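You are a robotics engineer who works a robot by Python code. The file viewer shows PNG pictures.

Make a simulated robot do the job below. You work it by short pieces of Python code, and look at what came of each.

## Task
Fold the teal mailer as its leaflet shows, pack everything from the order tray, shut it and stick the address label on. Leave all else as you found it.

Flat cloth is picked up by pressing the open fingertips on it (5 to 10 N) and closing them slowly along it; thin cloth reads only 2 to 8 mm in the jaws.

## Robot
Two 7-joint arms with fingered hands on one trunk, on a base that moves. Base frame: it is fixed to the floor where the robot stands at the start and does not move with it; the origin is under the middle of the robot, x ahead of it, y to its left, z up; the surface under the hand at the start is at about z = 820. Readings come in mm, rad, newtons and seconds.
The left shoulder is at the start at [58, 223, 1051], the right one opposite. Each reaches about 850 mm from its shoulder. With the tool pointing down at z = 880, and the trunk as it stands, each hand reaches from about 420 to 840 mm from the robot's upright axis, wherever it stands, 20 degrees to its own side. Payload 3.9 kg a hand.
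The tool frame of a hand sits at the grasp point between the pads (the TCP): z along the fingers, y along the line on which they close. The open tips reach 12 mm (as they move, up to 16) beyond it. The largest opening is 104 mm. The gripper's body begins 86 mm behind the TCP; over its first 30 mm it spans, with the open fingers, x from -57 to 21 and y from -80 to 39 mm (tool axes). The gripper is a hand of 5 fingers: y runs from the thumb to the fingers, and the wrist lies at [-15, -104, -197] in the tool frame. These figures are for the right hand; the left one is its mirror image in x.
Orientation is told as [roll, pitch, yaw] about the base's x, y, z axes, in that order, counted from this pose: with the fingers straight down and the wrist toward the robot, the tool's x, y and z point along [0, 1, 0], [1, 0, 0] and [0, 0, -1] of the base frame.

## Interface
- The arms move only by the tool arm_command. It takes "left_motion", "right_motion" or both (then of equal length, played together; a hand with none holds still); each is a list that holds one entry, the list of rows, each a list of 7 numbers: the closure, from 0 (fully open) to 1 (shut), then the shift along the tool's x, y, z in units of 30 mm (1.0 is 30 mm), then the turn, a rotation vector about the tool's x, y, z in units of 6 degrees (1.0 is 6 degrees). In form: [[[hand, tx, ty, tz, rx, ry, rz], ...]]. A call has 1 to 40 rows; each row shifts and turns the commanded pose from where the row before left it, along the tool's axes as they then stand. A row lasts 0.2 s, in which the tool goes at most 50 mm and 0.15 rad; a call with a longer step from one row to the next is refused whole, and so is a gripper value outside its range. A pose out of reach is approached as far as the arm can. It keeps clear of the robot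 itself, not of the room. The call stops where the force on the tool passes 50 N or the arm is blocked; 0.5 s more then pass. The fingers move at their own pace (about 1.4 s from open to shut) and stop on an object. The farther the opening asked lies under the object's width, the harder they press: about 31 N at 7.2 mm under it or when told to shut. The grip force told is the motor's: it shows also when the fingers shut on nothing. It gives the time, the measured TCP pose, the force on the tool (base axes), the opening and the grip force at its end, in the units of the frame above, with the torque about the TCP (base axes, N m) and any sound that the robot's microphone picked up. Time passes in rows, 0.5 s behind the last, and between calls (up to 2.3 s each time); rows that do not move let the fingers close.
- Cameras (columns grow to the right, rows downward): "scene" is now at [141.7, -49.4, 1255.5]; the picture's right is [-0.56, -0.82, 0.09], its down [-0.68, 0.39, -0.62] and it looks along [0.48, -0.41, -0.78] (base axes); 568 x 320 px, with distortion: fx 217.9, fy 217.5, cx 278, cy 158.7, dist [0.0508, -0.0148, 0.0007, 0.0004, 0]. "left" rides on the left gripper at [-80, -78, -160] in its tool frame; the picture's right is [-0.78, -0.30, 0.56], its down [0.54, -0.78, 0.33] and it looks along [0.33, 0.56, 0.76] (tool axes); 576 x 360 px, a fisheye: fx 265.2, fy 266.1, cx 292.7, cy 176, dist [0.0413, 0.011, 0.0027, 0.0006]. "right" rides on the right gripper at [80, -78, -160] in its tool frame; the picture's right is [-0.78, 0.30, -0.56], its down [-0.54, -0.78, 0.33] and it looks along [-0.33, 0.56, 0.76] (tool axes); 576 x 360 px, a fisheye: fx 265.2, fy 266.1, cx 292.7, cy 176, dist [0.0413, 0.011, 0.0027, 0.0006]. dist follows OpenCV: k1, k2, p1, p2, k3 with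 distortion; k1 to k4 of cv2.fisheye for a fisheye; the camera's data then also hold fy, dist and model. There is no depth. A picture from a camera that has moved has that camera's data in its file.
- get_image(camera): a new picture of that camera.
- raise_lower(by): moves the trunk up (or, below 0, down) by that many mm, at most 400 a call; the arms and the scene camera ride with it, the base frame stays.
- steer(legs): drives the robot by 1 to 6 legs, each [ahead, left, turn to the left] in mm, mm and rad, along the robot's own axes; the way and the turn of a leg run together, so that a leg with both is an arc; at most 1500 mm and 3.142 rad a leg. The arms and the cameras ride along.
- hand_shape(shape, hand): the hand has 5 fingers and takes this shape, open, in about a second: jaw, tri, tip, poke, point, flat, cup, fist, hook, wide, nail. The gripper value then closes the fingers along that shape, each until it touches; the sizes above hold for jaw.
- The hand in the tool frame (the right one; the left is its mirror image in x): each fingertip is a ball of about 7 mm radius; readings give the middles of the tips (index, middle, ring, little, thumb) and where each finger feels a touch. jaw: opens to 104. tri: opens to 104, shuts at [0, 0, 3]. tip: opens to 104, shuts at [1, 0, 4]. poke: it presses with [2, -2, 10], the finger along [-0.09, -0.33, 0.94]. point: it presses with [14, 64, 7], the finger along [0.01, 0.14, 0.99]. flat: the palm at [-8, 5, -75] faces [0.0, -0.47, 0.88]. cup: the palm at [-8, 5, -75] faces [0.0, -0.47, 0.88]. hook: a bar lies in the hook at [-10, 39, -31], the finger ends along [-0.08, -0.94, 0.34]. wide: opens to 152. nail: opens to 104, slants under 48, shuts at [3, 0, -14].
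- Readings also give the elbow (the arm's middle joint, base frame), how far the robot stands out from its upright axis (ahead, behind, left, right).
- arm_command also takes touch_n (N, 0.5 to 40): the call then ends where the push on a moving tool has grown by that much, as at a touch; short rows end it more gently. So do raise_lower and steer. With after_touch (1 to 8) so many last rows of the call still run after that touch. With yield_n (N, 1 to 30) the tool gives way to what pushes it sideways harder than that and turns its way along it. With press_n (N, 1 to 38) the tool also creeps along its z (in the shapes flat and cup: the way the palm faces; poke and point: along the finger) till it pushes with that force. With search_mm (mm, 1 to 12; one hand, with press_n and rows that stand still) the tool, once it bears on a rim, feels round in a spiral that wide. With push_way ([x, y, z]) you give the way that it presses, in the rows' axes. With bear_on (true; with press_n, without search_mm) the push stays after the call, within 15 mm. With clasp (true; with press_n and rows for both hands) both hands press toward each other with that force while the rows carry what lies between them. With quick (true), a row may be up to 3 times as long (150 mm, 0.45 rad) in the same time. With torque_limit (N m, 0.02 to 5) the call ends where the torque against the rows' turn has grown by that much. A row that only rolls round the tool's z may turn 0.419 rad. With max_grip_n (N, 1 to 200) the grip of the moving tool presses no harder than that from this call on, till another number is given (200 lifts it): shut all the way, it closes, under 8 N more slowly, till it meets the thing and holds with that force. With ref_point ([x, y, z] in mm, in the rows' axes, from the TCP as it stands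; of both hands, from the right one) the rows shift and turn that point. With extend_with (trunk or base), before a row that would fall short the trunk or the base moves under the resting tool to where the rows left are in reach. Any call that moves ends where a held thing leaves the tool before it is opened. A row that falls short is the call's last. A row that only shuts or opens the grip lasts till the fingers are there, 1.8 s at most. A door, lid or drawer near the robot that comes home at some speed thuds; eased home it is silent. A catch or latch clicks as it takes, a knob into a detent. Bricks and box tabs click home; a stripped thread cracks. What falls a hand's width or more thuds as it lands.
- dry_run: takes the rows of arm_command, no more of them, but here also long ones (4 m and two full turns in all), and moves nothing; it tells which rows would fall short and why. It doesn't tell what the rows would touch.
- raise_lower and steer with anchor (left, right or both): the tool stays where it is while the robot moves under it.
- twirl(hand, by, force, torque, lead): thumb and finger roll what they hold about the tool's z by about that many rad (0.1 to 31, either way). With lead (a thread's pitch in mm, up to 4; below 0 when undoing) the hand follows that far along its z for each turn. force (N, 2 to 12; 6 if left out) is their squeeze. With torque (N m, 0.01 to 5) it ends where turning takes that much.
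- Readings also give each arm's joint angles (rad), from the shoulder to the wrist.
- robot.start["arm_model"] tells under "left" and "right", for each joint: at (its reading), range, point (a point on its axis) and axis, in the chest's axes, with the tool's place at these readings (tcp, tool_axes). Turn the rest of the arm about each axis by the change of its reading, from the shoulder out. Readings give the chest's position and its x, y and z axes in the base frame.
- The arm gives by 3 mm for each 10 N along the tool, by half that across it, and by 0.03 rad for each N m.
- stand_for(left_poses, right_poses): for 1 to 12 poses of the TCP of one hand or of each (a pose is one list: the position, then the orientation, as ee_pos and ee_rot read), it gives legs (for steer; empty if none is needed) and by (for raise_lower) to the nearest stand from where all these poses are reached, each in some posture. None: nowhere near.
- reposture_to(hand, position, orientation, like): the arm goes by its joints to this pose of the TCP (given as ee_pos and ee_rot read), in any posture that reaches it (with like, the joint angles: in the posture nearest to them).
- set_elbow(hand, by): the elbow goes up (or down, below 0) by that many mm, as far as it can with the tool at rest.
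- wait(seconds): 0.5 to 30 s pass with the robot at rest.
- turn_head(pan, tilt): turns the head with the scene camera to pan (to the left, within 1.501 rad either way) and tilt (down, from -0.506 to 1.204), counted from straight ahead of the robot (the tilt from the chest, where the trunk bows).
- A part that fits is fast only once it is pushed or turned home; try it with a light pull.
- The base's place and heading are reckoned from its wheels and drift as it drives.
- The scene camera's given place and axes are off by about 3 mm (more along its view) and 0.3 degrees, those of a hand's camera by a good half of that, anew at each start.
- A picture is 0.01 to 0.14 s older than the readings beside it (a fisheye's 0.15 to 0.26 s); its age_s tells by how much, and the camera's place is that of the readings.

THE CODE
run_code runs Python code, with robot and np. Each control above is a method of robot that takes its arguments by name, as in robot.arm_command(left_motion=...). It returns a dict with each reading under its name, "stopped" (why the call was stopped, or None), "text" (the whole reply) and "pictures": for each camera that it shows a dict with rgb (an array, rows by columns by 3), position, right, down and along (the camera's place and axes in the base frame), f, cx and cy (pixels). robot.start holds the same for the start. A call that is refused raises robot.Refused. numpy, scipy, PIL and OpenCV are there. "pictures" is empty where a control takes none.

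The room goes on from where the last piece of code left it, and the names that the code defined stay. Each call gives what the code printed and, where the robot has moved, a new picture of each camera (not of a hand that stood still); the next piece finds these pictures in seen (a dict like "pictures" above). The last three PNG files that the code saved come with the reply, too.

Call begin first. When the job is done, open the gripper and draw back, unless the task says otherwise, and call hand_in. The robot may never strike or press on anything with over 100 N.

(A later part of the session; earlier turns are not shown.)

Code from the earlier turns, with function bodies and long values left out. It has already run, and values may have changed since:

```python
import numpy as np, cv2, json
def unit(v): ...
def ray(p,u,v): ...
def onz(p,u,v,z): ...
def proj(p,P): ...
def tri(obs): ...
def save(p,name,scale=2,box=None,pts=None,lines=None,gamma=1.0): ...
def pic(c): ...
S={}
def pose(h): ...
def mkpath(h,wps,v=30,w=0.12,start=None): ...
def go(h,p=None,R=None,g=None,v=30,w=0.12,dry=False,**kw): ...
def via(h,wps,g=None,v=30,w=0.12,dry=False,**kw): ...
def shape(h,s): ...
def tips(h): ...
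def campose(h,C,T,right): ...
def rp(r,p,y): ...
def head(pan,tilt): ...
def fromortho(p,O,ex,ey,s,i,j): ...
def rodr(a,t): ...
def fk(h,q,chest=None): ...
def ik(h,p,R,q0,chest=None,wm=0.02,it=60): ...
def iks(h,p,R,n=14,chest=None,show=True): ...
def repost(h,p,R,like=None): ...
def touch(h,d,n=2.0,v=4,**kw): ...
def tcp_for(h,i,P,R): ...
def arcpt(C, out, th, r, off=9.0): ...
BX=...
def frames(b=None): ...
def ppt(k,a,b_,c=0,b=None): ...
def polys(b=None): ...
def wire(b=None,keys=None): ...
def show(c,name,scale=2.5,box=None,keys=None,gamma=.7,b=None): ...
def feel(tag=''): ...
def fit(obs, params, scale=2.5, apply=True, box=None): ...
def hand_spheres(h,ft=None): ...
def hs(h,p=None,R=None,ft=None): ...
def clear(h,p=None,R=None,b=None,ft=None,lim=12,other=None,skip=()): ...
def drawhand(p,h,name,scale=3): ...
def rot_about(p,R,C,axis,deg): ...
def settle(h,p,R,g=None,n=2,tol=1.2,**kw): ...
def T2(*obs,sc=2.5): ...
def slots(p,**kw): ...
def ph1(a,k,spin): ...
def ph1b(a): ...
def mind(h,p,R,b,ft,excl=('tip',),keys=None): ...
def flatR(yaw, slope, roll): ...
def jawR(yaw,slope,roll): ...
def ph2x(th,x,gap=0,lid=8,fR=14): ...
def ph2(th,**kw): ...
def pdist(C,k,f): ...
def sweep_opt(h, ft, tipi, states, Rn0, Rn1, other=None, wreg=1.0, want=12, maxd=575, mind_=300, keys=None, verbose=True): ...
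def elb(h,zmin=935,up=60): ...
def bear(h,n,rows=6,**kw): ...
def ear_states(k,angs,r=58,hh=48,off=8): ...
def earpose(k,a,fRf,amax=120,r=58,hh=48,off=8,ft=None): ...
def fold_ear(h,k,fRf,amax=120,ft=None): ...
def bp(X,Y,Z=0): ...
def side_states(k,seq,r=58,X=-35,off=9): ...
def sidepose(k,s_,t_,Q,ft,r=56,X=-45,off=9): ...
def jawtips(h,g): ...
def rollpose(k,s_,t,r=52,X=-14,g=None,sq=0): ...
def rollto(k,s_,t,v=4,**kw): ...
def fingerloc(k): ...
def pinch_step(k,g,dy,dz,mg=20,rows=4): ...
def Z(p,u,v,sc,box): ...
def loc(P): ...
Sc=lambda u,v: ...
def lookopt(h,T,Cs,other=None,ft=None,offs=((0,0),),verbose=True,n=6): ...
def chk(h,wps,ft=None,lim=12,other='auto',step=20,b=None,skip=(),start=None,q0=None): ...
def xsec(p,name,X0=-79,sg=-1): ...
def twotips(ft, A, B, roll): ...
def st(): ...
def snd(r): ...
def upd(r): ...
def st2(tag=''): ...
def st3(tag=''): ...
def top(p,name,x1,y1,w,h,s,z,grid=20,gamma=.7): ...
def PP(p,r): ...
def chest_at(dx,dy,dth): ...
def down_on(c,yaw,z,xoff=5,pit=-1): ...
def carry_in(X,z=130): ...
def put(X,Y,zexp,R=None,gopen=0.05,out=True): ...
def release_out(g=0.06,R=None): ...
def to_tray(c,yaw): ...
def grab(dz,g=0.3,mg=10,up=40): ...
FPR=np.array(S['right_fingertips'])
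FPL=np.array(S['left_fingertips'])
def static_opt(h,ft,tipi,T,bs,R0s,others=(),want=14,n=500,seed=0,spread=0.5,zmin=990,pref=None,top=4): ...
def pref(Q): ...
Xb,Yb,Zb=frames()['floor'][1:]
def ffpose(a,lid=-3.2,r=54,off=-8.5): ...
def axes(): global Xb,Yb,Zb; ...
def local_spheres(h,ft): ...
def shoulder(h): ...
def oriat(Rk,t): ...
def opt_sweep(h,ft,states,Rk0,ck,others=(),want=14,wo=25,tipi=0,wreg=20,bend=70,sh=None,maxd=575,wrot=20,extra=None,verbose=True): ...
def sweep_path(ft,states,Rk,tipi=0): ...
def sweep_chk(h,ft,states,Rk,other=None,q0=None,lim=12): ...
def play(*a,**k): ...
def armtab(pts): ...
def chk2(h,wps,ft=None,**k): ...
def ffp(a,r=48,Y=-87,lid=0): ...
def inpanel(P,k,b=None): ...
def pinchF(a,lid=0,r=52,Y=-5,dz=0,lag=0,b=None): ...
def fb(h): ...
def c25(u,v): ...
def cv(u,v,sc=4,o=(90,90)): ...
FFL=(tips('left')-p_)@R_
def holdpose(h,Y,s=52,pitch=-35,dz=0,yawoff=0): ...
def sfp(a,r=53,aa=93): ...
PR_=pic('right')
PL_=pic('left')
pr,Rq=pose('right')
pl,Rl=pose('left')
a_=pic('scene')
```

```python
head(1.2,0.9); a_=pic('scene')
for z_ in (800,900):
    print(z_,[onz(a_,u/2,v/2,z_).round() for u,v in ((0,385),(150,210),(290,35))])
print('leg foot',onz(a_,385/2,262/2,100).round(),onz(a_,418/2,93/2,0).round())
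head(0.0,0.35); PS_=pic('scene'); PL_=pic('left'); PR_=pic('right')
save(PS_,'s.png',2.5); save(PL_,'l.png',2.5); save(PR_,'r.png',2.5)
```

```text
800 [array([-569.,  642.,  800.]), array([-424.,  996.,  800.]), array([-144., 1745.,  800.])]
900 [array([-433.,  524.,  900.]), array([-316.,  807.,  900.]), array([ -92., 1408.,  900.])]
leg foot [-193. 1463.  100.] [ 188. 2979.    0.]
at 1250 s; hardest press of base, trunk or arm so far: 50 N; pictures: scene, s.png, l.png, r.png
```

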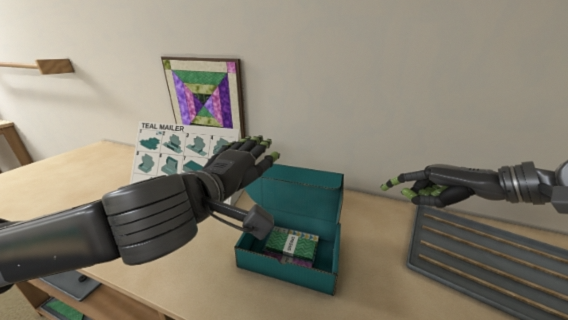

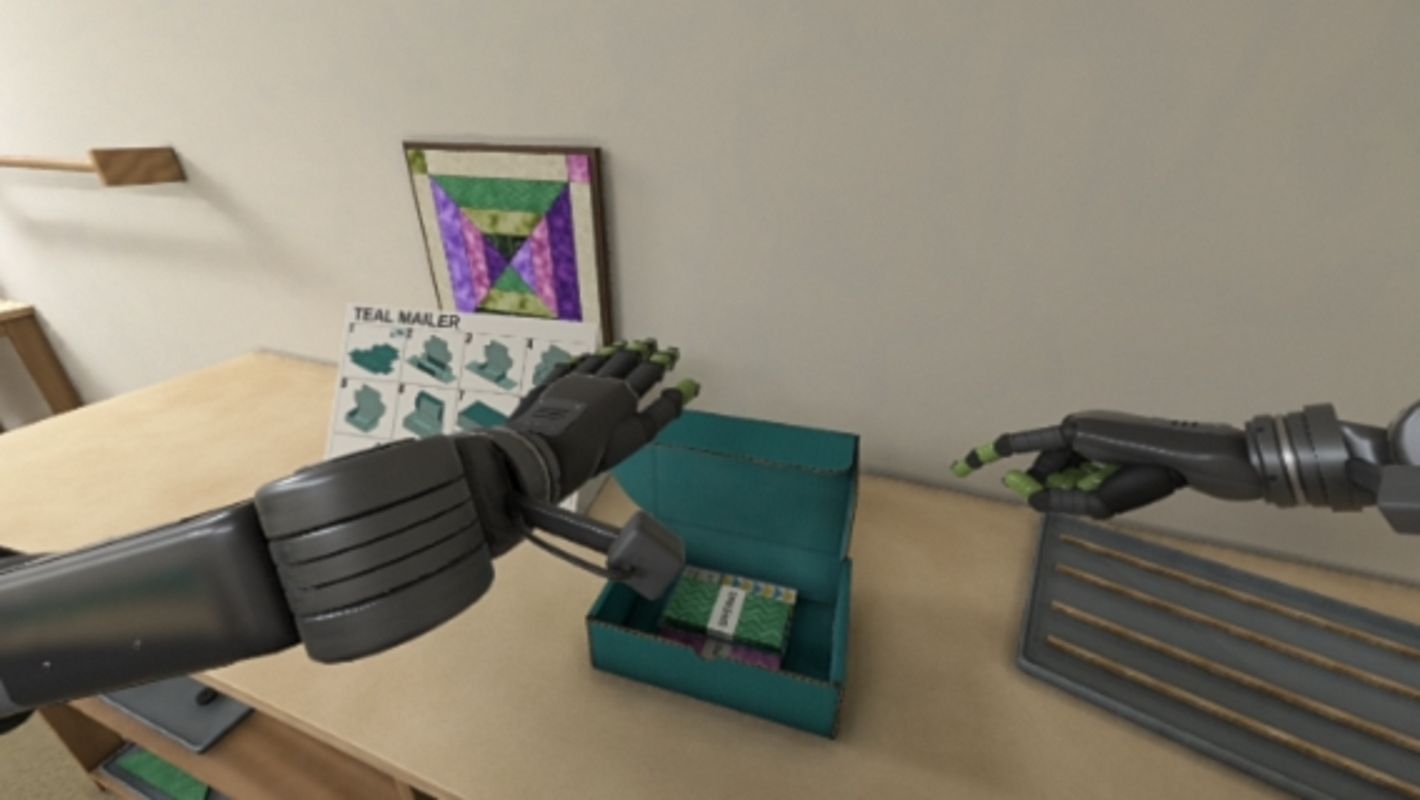

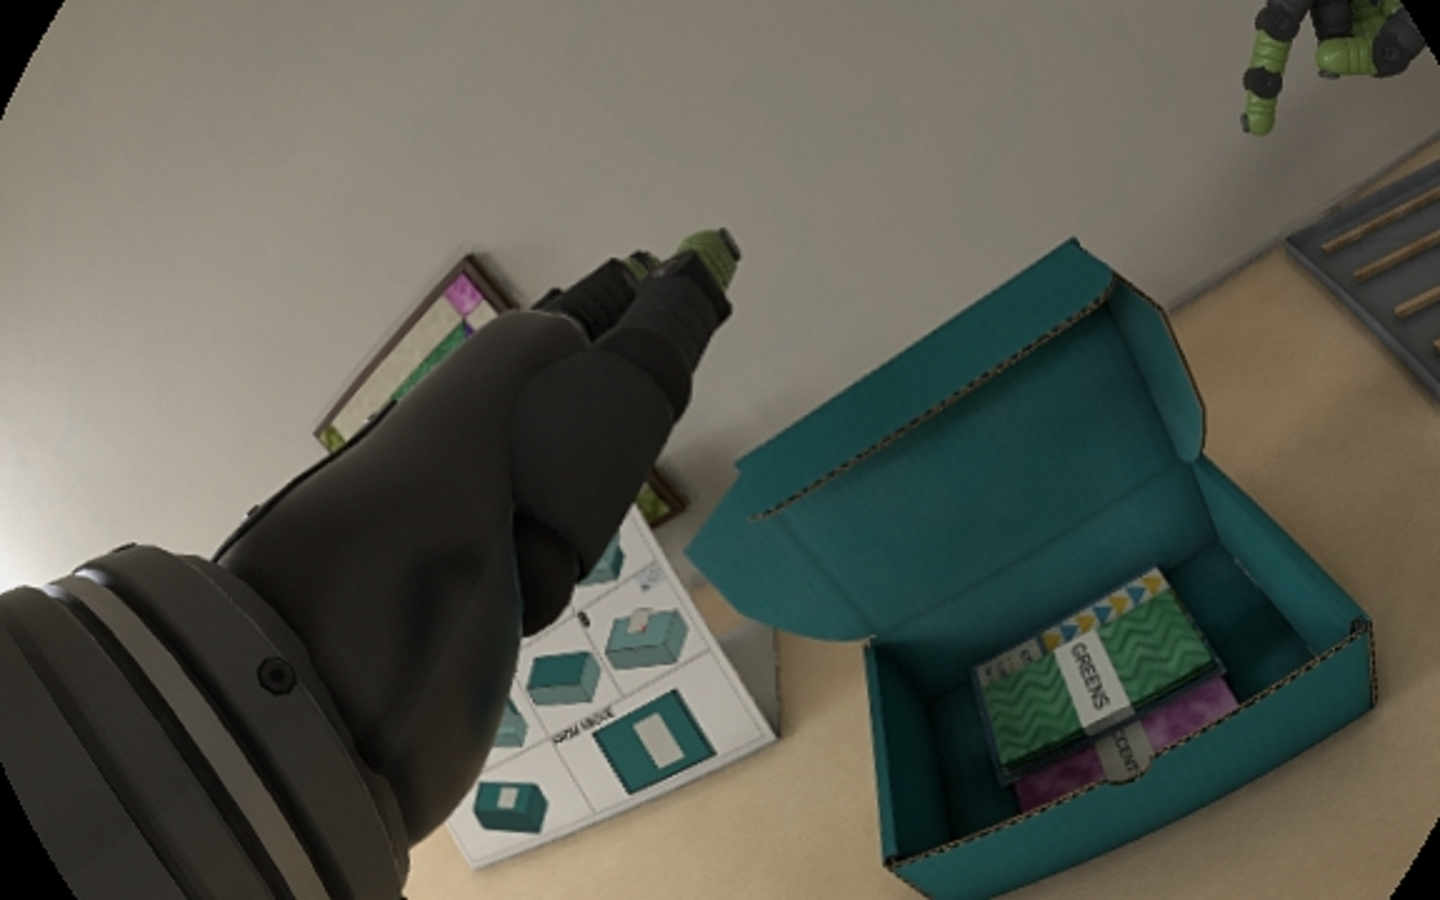

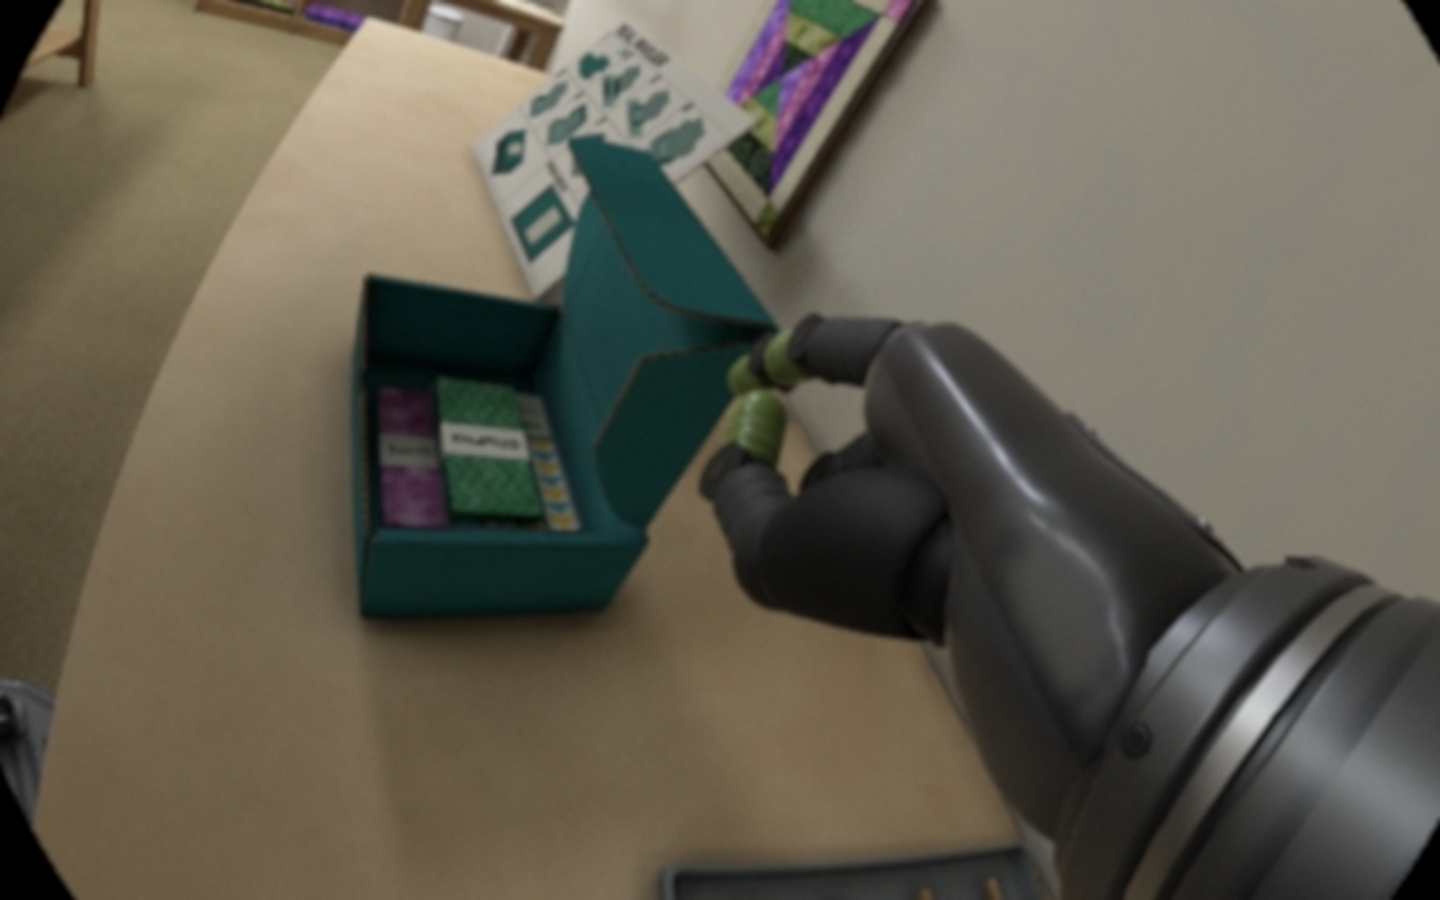

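```python
LTR=tri([Z(PS_,600,323,2.5,None),Z(PR_,757,118,2.5,None)]) if False else None
def tri2(*obs):
    A=np.zeros((3,3)); b=np.zeros(3)
    for p,u,v in obs:
        d=ray(p,u,v); d=d[1] if isinstance(d,tuple) else d; d=unit(np.array(d)); M=np.eye(3)-np.outer(d,d); A+=M; b+=M@np.array(p['position'])
    return np.linalg.solve(A,b)
def s25(p,u,v): return (p,(u+.5)/2.5-.5,(v+.5)/2.5-.5)
LTR=tri2(s25(PS_,600,323),s25(PR_,757,118)); LTL=tri2(s25(PS_,348,304),s25(PR_,624,22))
LBR=onz(*s25(PL_,779,737),822); LBL=onz(*s25(PL_,474,868),822)
print(LTR.round(),LTL.round(),LBR.round(),LBL.round())
obs=[(PL_,'lid',(162,-114.5),[(1076,237)]),(PL_,'lid',(162,114.5),[(736,463)]),(PL_,'fL',(66,128),[(685,553)]),(PL_,'fL',(66,70),[(740,613)]),(PL_,'F',(76,123.5),[(889,865)]),(PL_,'F',(76,-123.5),[(1366,622)]),(PL_,'floor',(-82.5,-126),[(1376,704)]),(PL_,'lid',(0,114.5),[(875,637)]),
(PL_,'fF',((67,-96),(67,96)),[(820,481),(940,408),(1060,330)]),(PL_,'fR',(66,128),[(1166,313)]),(PL_,'fR',(66,70),[(1204,410)]),
(PR_,'F',(76,123.5),[(368,277)]),(PR_,'floor',(-82.5,-126),[(362,614)]),(PR_,'floor',(82.5,-126),[(605,608)]),(PR_,'fR',(66,128),[(643,357)]),(PR_,'fF',(66,100),[(570,142)])]
fit(obs,['x','y','yaw','lid','fF','fR','fL'],scale=2.5); axes(); yb=BX['yaw']
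print([loc(q).round() for q in (LTR,LTL,LBR,LBL)])
```

```text
[ 944.  116. 1092.] [1043.  532. 1085.] [807. 148. 822.] [900. 563. 822.]
{'x': 625.1, 'y': -60.8, 'yaw': -17.1, 'lid': -1.7, 'fF': 101.4, 'fR': 86.9, 'fL': -1.0} res px [-2.0, -1.5, -1.6, -0.9, -0.4, -0.1, -0.4, -0.1, -0.1, -1.8, -1.7, -0.8, -0.9, 0.4, 1.4, 0.1, 0.9, -0.2, -0.5, -1.7, -1.1, -0.1, -0.9, -0.6, -0.6, -2.7, 2.7, -1.0, 2.3, -1.8, 1.3, -1.6, -0.6]
[array([253., 263., 270.]), array([226., 689., 264.]), array([112., 253.,   0.]), array([ 80., 677.,   0.])]
at 1250 s; hardest press of base, trunk or arm so far: 50 N; pictures: none, as the robot has not moved
```

```python
show(PL_,'l.png',4,box=(260,80,570,360)); show(PR_,'r.png',4,box=(120,30,340,260))
```

```text
at 1250 s; hardest press of base, trunk or arm so far: 50 N; pictures: l.png, r.png
```

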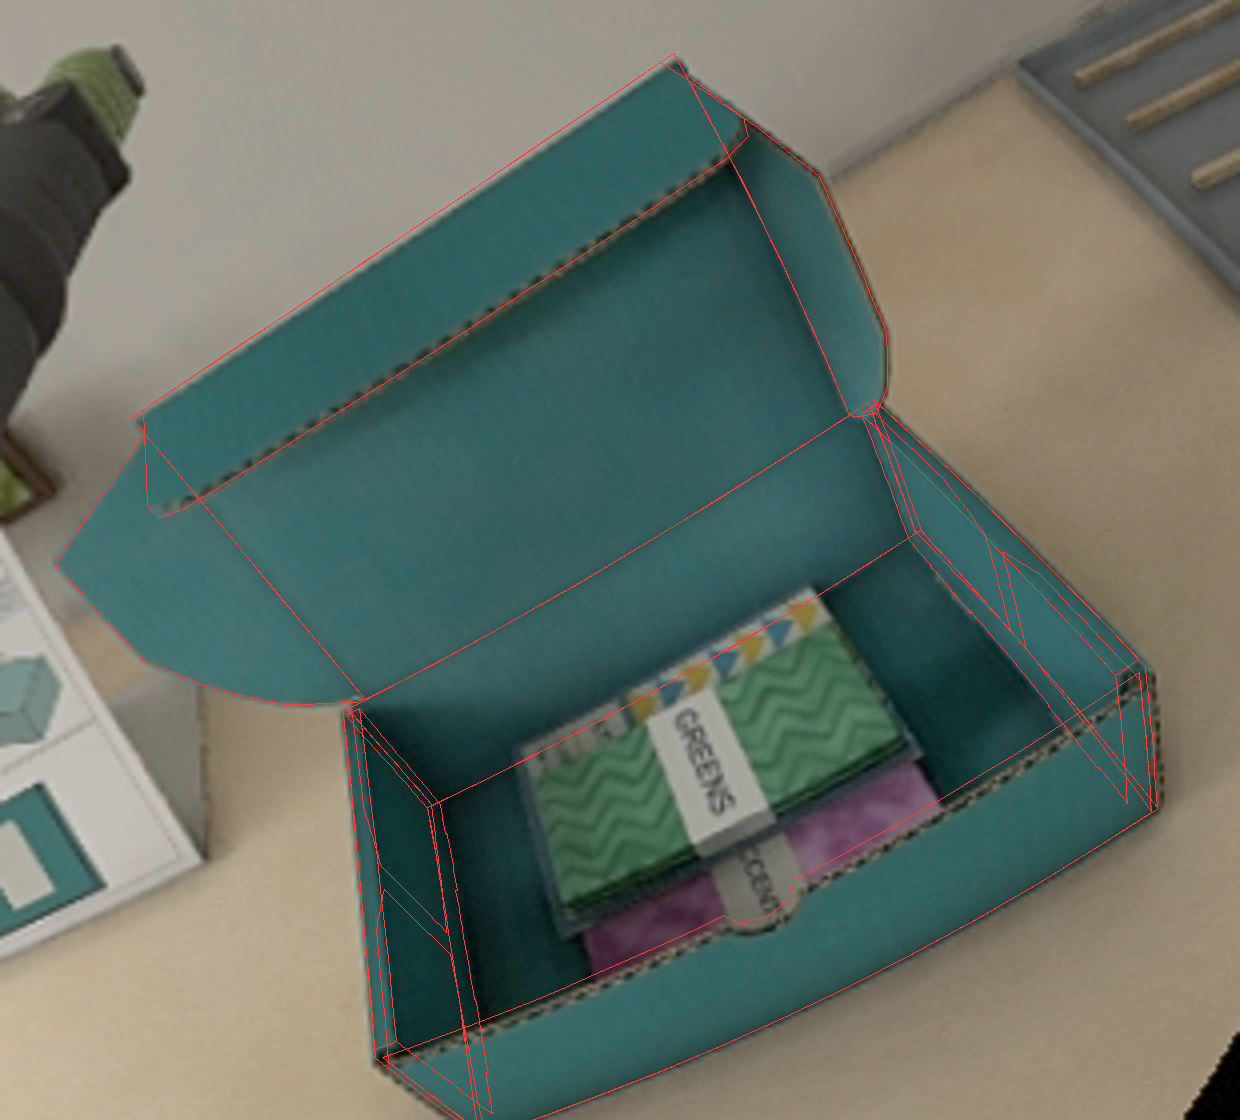

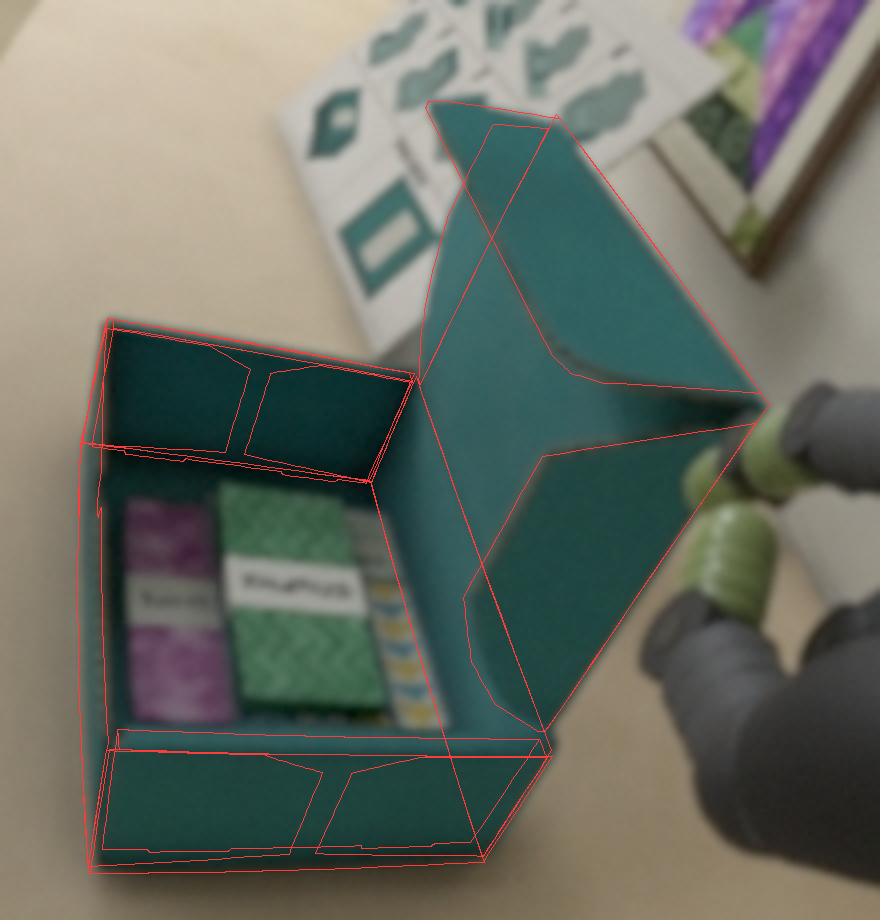

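```python
LEAF=np.array([(LBR*(1-u)+LBL*u)*(1-w)+(LTR*(1-u)+LTL*u)*w for u in np.linspace(0,1,15) for w in np.linspace(0,1,11)]); LEAFO=(LEAF,np.zeros(len(LEAF)))
FFR=FFL*np.array([-1,1,1])
pHr,RHr=holdpose('right',15); othR=hs('right',pHr,RHr,FFR)
bsL=[dict(BX,fF=105,lid=0,fL=a) for a in (0,25,50,75,100,125)]
stL=[(b,ppt('fL',52,93,-8.3,b)) for b in bsL]
tdir=unit(np.array([0.39,1,0]))
res_={}
for sft in (0,130,230):
    sh_=shoulder('left')+sft*tdir
    Rk,c_=opt_sweep('left',FPL,stL,[rp(-22,-16,yb-51),rp(-11,-23,yb-57),rp(-7,-28,yb-55)],'fL',others=[othR[:2],LEAFO],want=14,wo=30,bend=80,wreg=30,sh=sh_,maxd=585)
    res_[sft]=Rk; q_=np.array([1.3,0.6,-1.0,1.3,1.5,-0.8,0.3]); out=[]
    for p_,R_ in sweep_path(FPL,stL,Rk):
        q_,e_,mg_,pts_=ik('left',p_-sft*tdir,R_,q_,it=80); out.append((round(e_),round(mg_,2),round(np.linalg.norm(pts_[5]-pts_[1]))))
    print(sft,out)
    print('  hold',ik('right',pHr-sft*tdir,RHr,np.array(S['right_joint angles']),it=100)[1:3])
```

```text
cost 217 [[74.0, -43.0, -87.0], [15.0, -50.0, -78.0], [1.0, -37.0, -73.0]]
0 [(0, np.float64(0.99), 514), (0, np.float64(1.18), 522), (0, np.float64(1.05), 549), (0, np.float64(1.06), 560), (0, np.float64(1.08), 551), (0, np.float64(1.05), 555)]
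  hold (np.float64(5.418983865806166e-13), np.float64(0.3511980684286431))
cost 215 [[71.0, -47.0, -78.0], [17.0, -50.0, -81.0], [1.0, -37.0, -74.0]]
130 [(0, np.float64(0.71), 462), (0, np.float64(0.86), 457), (0, np.float64(1.01), 489), (0, np.float64(1.0), 507), (0, np.float64(0.91), 501), (0, np.float64(0.84), 509)]
  hold (np.float64(6.405074911263748e-13), np.float64(0.33210784170540575))
cost 6 [[-34.0, -17.0, -54.0], [-18.0, -23.0, -67.0], [-12.0, -26.0, -70.0]]
230 [(0, np.float64(0.57), 586), (0, np.float64(0.63), 565), (0, np.float64(0.66), 545), (0, np.float64(0.68), 528), (0, np.float64(0.67), 518), (0, np.float64(0.63), 519)]
  hold (np.float64(5.62931803158397e-13), np.float64(0.3603767824370454))
at 1250 s; hardest press of base, trunk or arm so far: 50 N; pictures: none, as the robot has not moved
```

```python
Rn=rp(0,-35,0)
wR=[(np.array([520,-300,1110.]),oriat([pose('right')[1],Rn],0.5)),(np.array([480,-260,1110.]),Rn)]
chk2('right',wR,FPR,lim=25)
r=via('right',wR,v=25); shape('right','flat'); shape('left','point')
pl,Rl=pose('left')
r=go('left',np.array([540,60,1130.]),rp(-15,-25,-30),v=25)
print(S['left_elbow'],S['right_elbow'],S['stands out'])
r=robot.steer(legs=[[78,227,0]]); upd(r); print(r['stopped'],S['robot x, y, heading'])
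head(-0.55,0.45)
PS_=pic('scene'); PL_=pic('left'); PR_=pic('right')
show(PL_,'l.png',2.5); show(PR_,'r.png',2.5)
```

```text
6 [ 480. -260. 1110.] ik 34 
n 7 ik worst 33.6 margin 0.01 elbow zmin 1070 end elbow [ 222. -547. 1090.]
   arm-table clearance min 199
  | right hand out of reach, approached as far as the arm can: row 8 (row 8: joint 4 at its end (1 is at the shoulder); short by 8.0 mm and 0.052 rad)
  | right joints allow a turn about the tool's z of: [0.0, -4.189]
  | hardest press of base, trunk or arm so far: 50 N
  | stops so far: 1
right [485.0, -264.8, 1111.1] rpy [0.5, -33.7, 2.7] F [-0.9, 0.8, 0.2] w 96.1 g 0.2
  | left joints allow a turn about the tool's z of: [3.316, -2.967]
  | hardest press of base, trunk or arm so far: 50 N
  | stops so far: 1
left [539.6, 59.8, 1130.6] rpy [-15.3, -24.9, -29.9] F [0.4, 0.1, 0.5] w 0.0 g 0.1
[312.7, 440.9, 1099.1] [218.2, -552.8, 1080.3] [543.0, 406.0, 539.0, 598.0]
None [127.2, 203.1, 0.003]
at 1260 s; hardest press of base, trunk or arm so far: 50 N; pictures: scene, right, left, l.png, r.png
```

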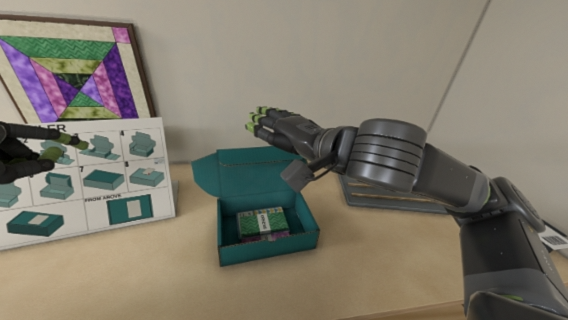

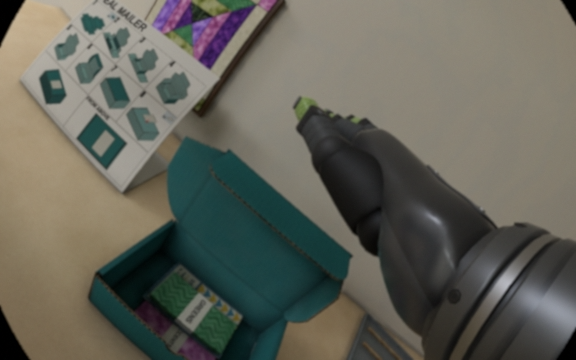

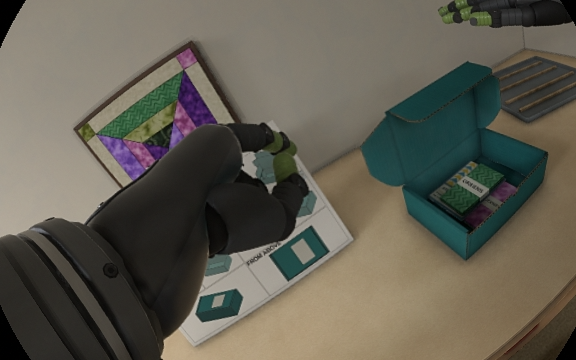

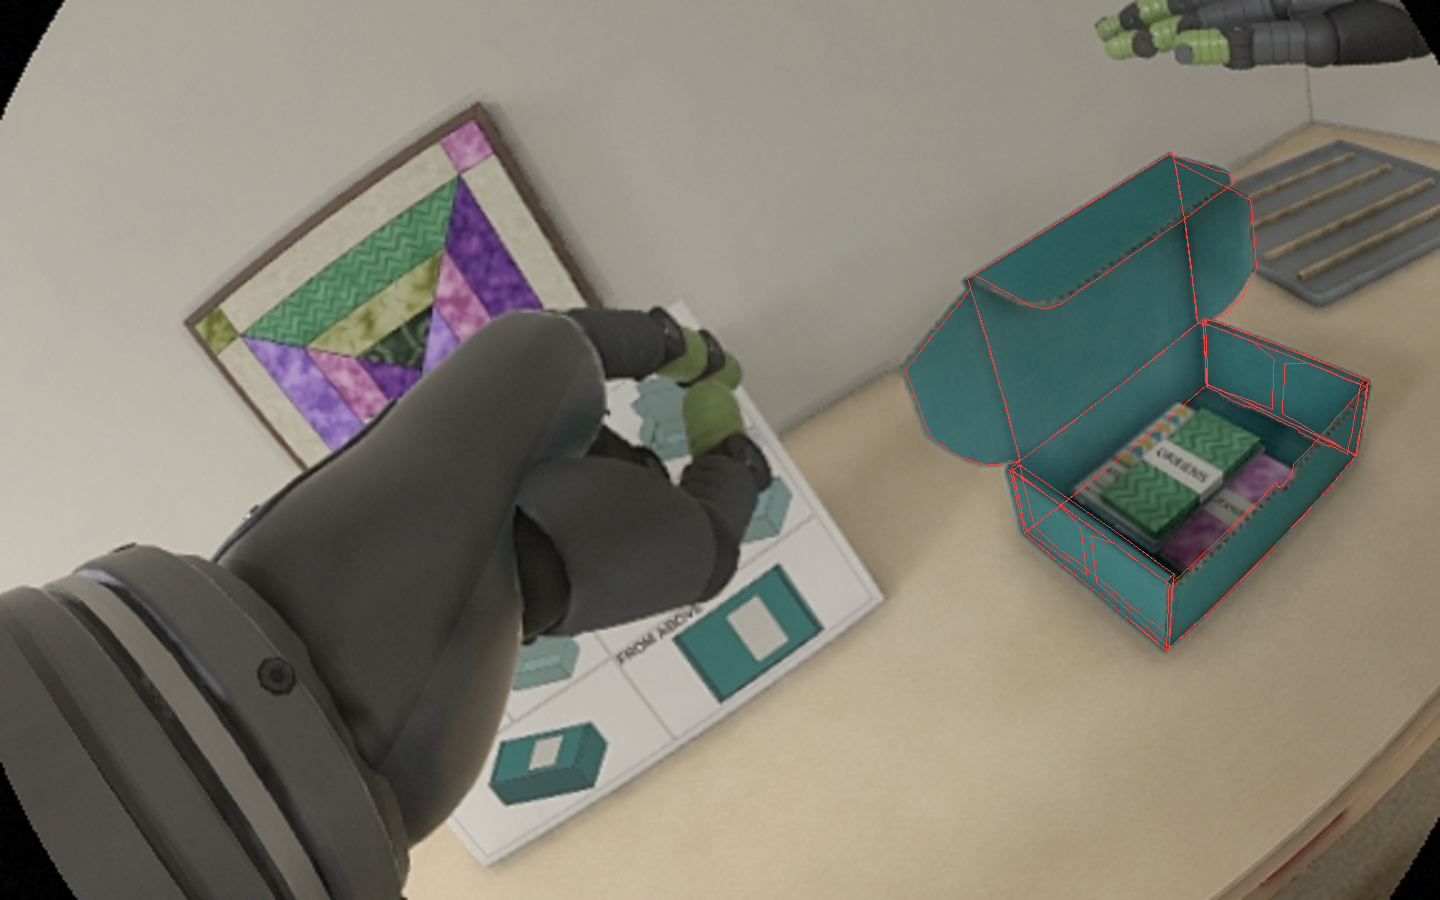

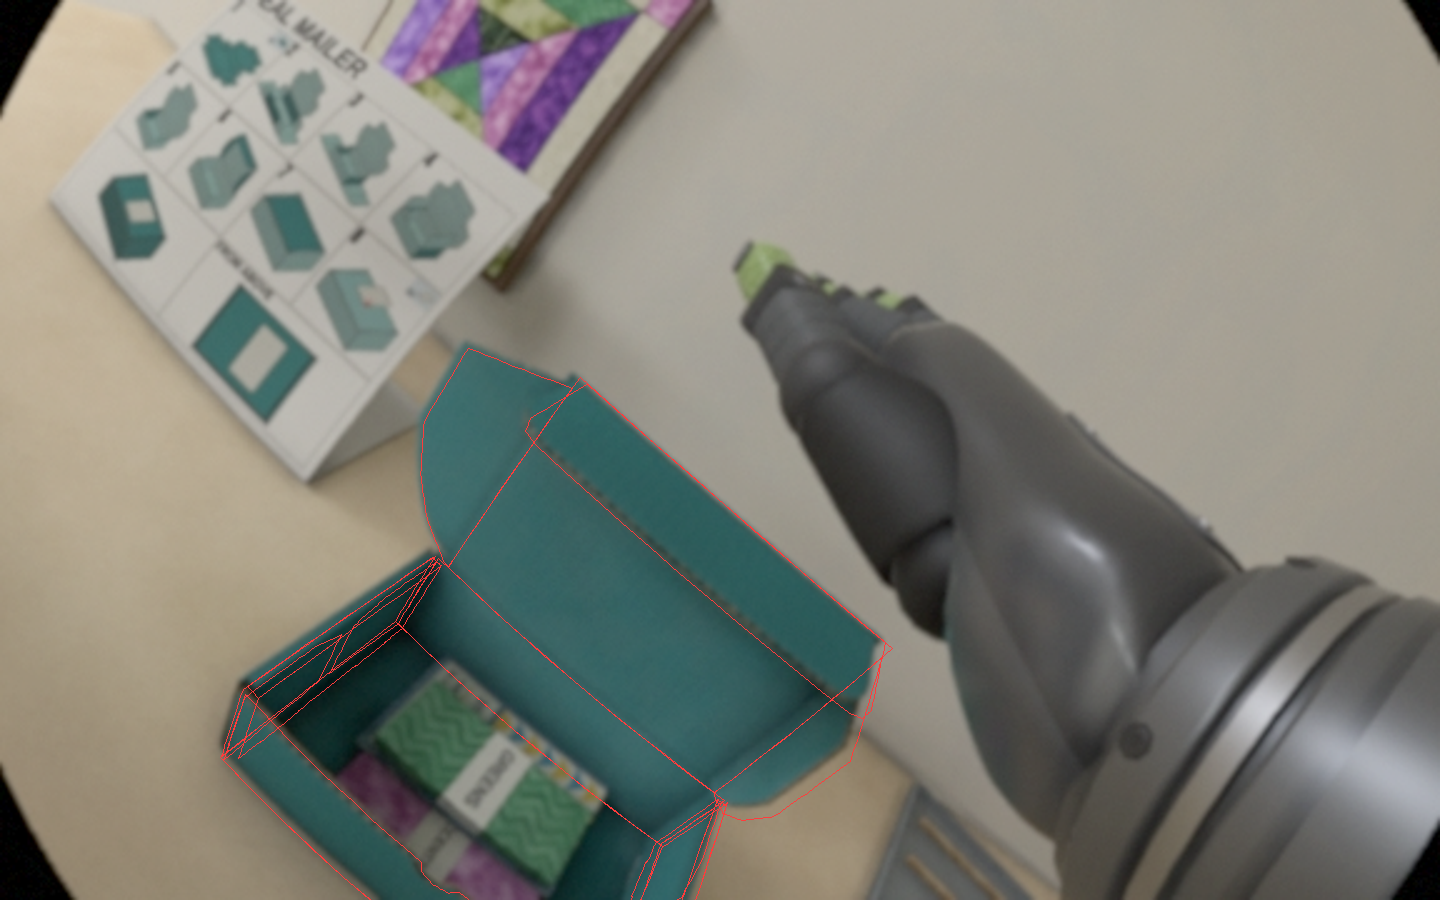

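```python
BX.update(y=BX['y']+1.5); axes()
pHr,RHr=holdpose('right',12,pitch=-30)
wR=[(holdpose('right',12,pitch=-30,dz=90)[0]-40*Xb,RHr),holdpose('right',12,pitch=-30,dz=35)]
chk2('right',wR,FFR,lim=5)
r=via('right',wR,v=20)
r=go('right',*holdpose('right',12,pitch=-30,dz=10),v=8,quiet=True); feel('10')
r=touch('right',np.array([0,0,-20.]),n=3,v=2); feel('touch'); print(fb('right'),S['right_touch'],(pose('right')[0]-pHr).round(1))
show('left','l.png',3,box=(300,20,576,280))
```

```text
n 10 ik worst 0.0 margin 0.04 elbow zmin 1084 end elbow [ 364. -280. 1105.]
   arm-table clearance min 213
  | right joints allow a turn about the tool's z of: [0.524, -4.189]
  | hardest press of base, trunk or arm so far: 50 N
  | stops so far: 1
right [696.7, -60.8, 1032.1] rpy [-0.1, -30.1, -16.8] F [0.5, 0.6, -0.6] w 0.0 g 0.0
10 L [0.01, -0.13, -0.16] [] R [0.34, -0.22, -0.07] []
STOPPED: stopped in row 9 (right hand): the force on the tool changed by as much as was asked; the commanded pose now lies on the row's line, as far along as the tool got
  | right_touch: [-, -, -, -, [39.2, 48.7, -44.4]]
  | right joints allow a turn about the tool's z of: [0.524, -4.189]
  | hardest press of base, trunk or arm so far: 50 N
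  | stops so far: 1
  | stopped in row 9 (right hand): the force on the tool changed by as much as was asked; the commanded pose now lies on the row's line, as far along as the tool got
right [696.2, -57.7, 994.7] rpy [0.1, -30.3, -17.3] F [-0.1, 1.7, 2.3] w 0.0 g 0.0
touch L [-0.35, 0.17, 0.2] [] R [0.41, 0.48, 2.52] [4]
[0.3 0.6 2.5] [None, None, None, None, [40.6, 48.7, -44.0]] [-0.4  2.3 -1.7]
at 1267 s; hardest press of base, trunk or arm so far: 50 N; pictures: scene, right, l.png
```

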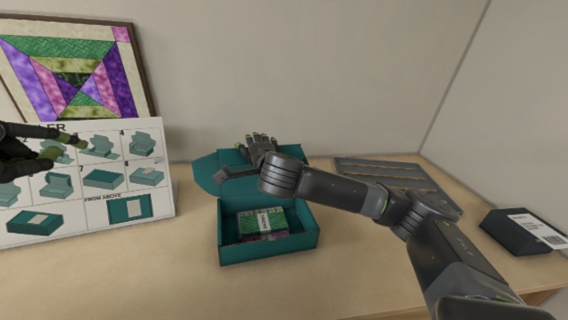

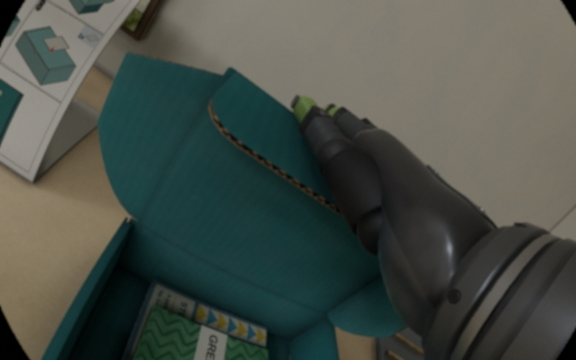

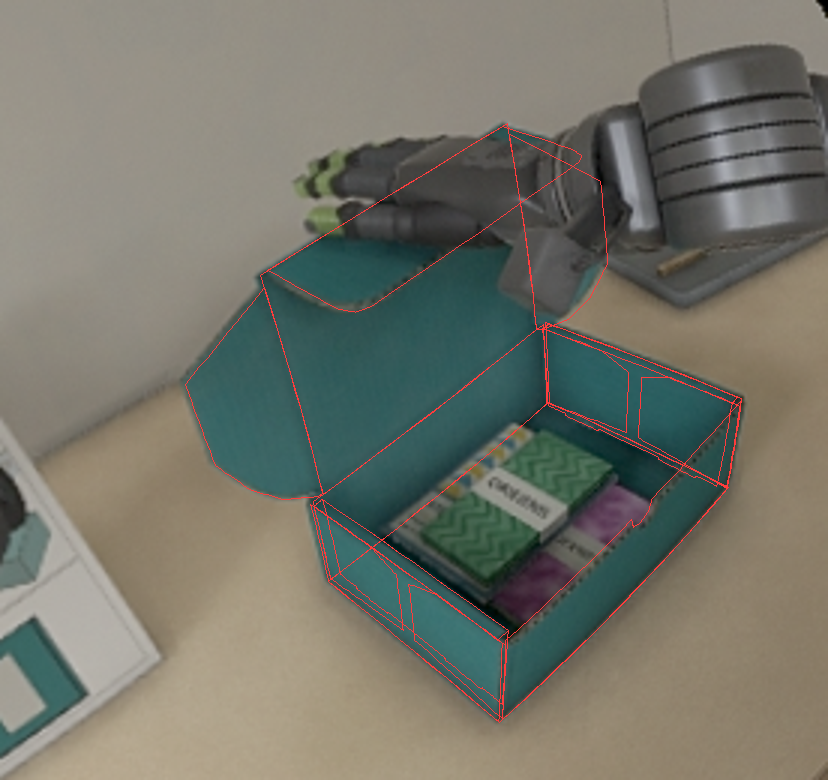

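```python
p_,R_=pose('right')
r=bear('right',16,rows=8,push_way=(R_.T@np.array([0,0,-1.])).tolist()); feel('bear'); print(fb('right'),S['right_touch'])
PR_=pic('right'); show(PR_,'r.png',2)
othR=hs('right',ft=FFR)
bsL=[dict(BX,fF=105,lid=-1,fL=a) for a in (0,25,50,75,100,125)]
stL=[(b,ppt('fL',52,92,-8.3,b)) for b in bsL]
RkL,c_=opt_sweep('left',FPL,stL,res_[230],'fL',others=[othR[:2],LEAFO],want=14,wo=32,bend=80,wreg=30,maxd=580)
sweep_chk('left',FPL,stL,RkL,othR,lim=18)
def slp(a,r=52,aa=92):
    b=dict(BX,fL=a); R=oriat(RkL,np.clip(a/125,0,1)); return ppt('fL',r,aa,-8.3,b)-R@FPL[0],R
ps0,Rs0=slp(0)
wL=[(ps0+0*Xb+75*Yb+90*Zb,Rs0),(ps0+18*Xb+35*Yb+25*Zb,Rs0),(ps0+12*Xb,Rs0)]
chk2('left',wL,FPL,lim=10,other=othR)
def leafclear(h,wps,ft):
    m=1e9
    for p_,R_ in mkpath(h,wps,v=20,w=0.15):
        C_,r__,n_=hs(h,p_,R_,ft); m=min(m,(np.linalg.norm(C_[:,None]-LEAF[None],axis=2)-r__[:,None]).min())
    return round(m)
print('leaflet',leafclear('left',wL,FPL))
```

```text
| left_mean force: [0.11, 0.16, -0.04]
  | right_mean force: [0.45, 1.3, 11.5]
  | right_still pressing with: 16
  | right_touch: [-, -, -, -, [40.3, 50.4, -45.8]]
  | right joints allow a turn about the tool's z of: [0.698, -4.189]
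  | hardest press of base, trunk or arm so far: 50 N
  | stops so far: 1
right [697.2, -55.4, 990.4] rpy [1.5, -31.4, -17.9] F [0.1, 2.1, 16.1] w 0.0 g 0.2
bear L [-0.03, -0.24, 0.26] [] R [0.45, 2.6, 17.43] [4]
[-0.3  2.6 17.4] [None, None, None, None, [37.8, 50.4, -44.0]]
cost 5 [[-41.0, -15.0, -46.0], [-25.0, -22.0, -60.0], [-17.0, -25.0, -66.0]]
[726. 124. 961.] ik 0 mg 0.56 elb [ 474.  469. 1005.] [ 1.3  0.2 -0.9  0.9  1.8 -1.1 -0.2] fL:tip0 0,f0 1,tip4 16
[711. 132. 959.] ik 0 mg 0.60 elb [469. 483. 994.] [ 1.3  0.2 -0.9  1.1  1.8 -1.1 -0.3] fL:tip0 0,f0 6,tip4 17
[695. 130. 958.] ik 0 mg 0.63 elb [465. 492. 989.] [ 1.3  0.2 -0.9  1.2  1.7 -1.1 -0.3] fL:tip0 0,f0 8
[682. 118. 958.] ik 0 mg 0.64 elb [464. 494. 987.] [ 1.3  0.2 -0.9  1.2  1.7 -1.  -0.3] fL:tip0 0,f0 9
[674.  98. 957.] ik 0 mg 0.62 elb [466. 488. 988.] [ 1.3  0.2 -1.   1.3  1.7 -1.  -0.3] fL:tip0 0,f0 9
[675.  76. 957.] ik 0 mg 0.58 elb [470. 473. 994.] [ 1.3  0.2 -1.   1.2  1.7 -0.9 -0.3] fL:tip0 0,f0 7
   16 [739. 120. 961.] ik 0 fL:tip4 9
n 17 ik worst 0.0 margin 0.50 elbow zmin 1010 end elbow [ 478.  449. 1010.]
   arm-table clearance min 147
leaflet 72
at 1270 s; hardest press of base, trunk or arm so far: 50 N; pictures: scene, right, r.png
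```

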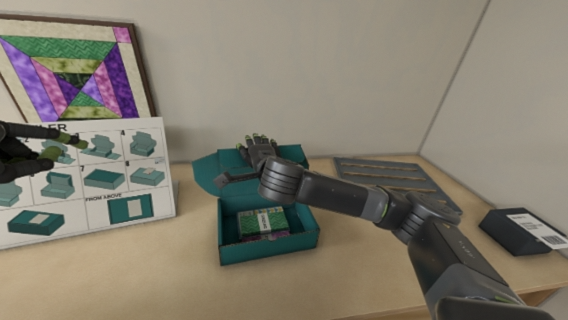

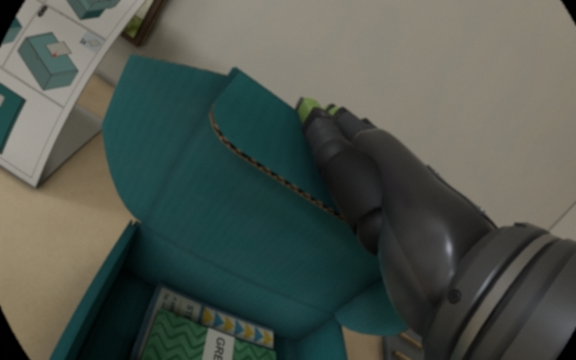

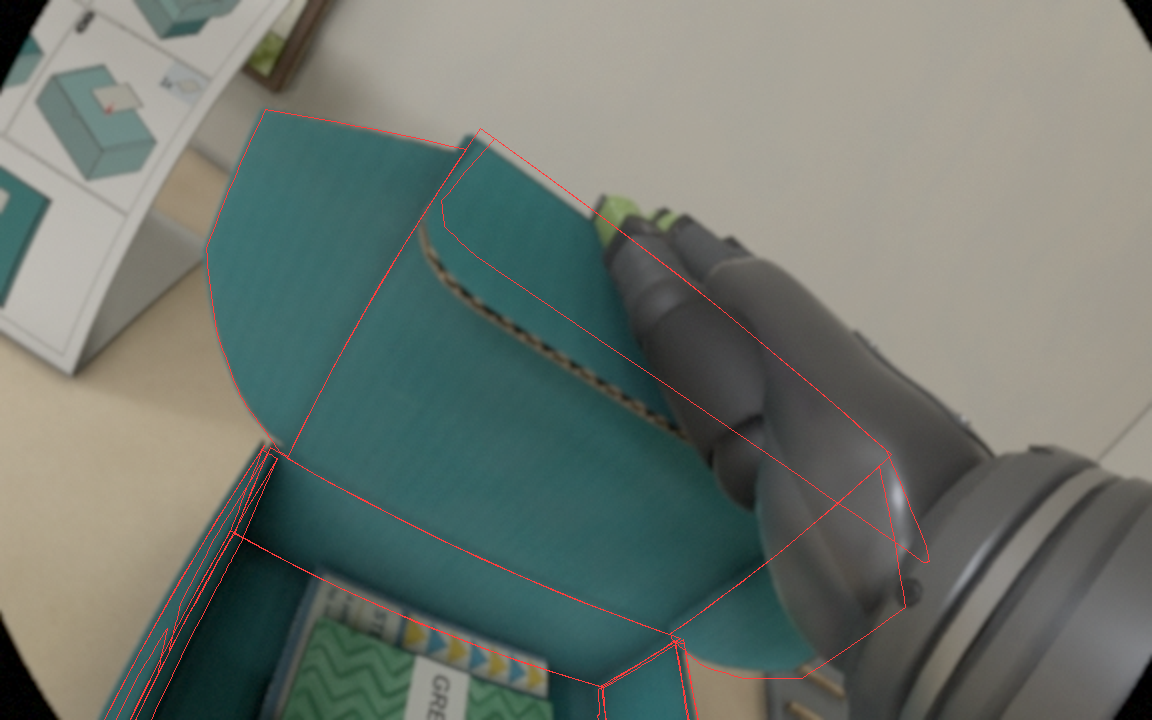

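```python
BX.update(fF=107,lid=-1)
wL[-1]=(ps0+8*Xb,Rs0); wL[-2]=(ps0+12*Xb+35*Yb+20*Zb,Rs0)
r=via('left',wL,v=16); feel('x'); print(S['left_elbow'])
r=go('left',*slp(4,r=50),v=5,quiet=True); print(fb('left'))
for a in (30,60):
    r=via('left',[slp(a-15,r=51),slp(a,r=52)],v=5,quiet=True); feel(a); print(fb('left'),fb('right'),S['left_touch'])
show('right','r.png',2,b=dict(BX,fL=a)); show('left','l.png',2,b=dict(BX,fL=a))
```

```text
| right_still pressing with: 16
  | right_touch: [-, -, -, -, [39.3, 50.1, -45.4]]
  | left joints allow a turn about the tool's z of: [0.349, -1.745]
  | hardest press of base, trunk or arm so far: 50 N
  | stops so far: 1
left [735.6, 119.7, 960.4] rpy [-41.3, -15.4, -45.8] F [0.9, -0.5, -0.2] w 0.0 g 0.0
x L [0.04, 0.19, -0.11] [] R [1.0, 3.07, 16.04] [4]
[478.8, 459.1, 1011.5]
[-0.   0.2 -0.1]
30 L [2.49, -0.28, 0.98] [0] R [-0.55, 4.27, 15.67] [4]
[2.5 0.5 1. ] [-1.8  3.9 15.7] [[-18.8, 61.4, 2.5], None, None, None, None]
60 L [1.69, 0.95, -0.59] [0] R [0.32, 3.57, 16.04] [4]
[ 1.3  1.4 -0.6] [-0.7  3.5 16. ] [[-19.0, 66.5, 5.6], None, None, None, None]
at 1280 s; hardest press of base, trunk or arm so far: 50 N; pictures: scene, left, r.png, l.png
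```

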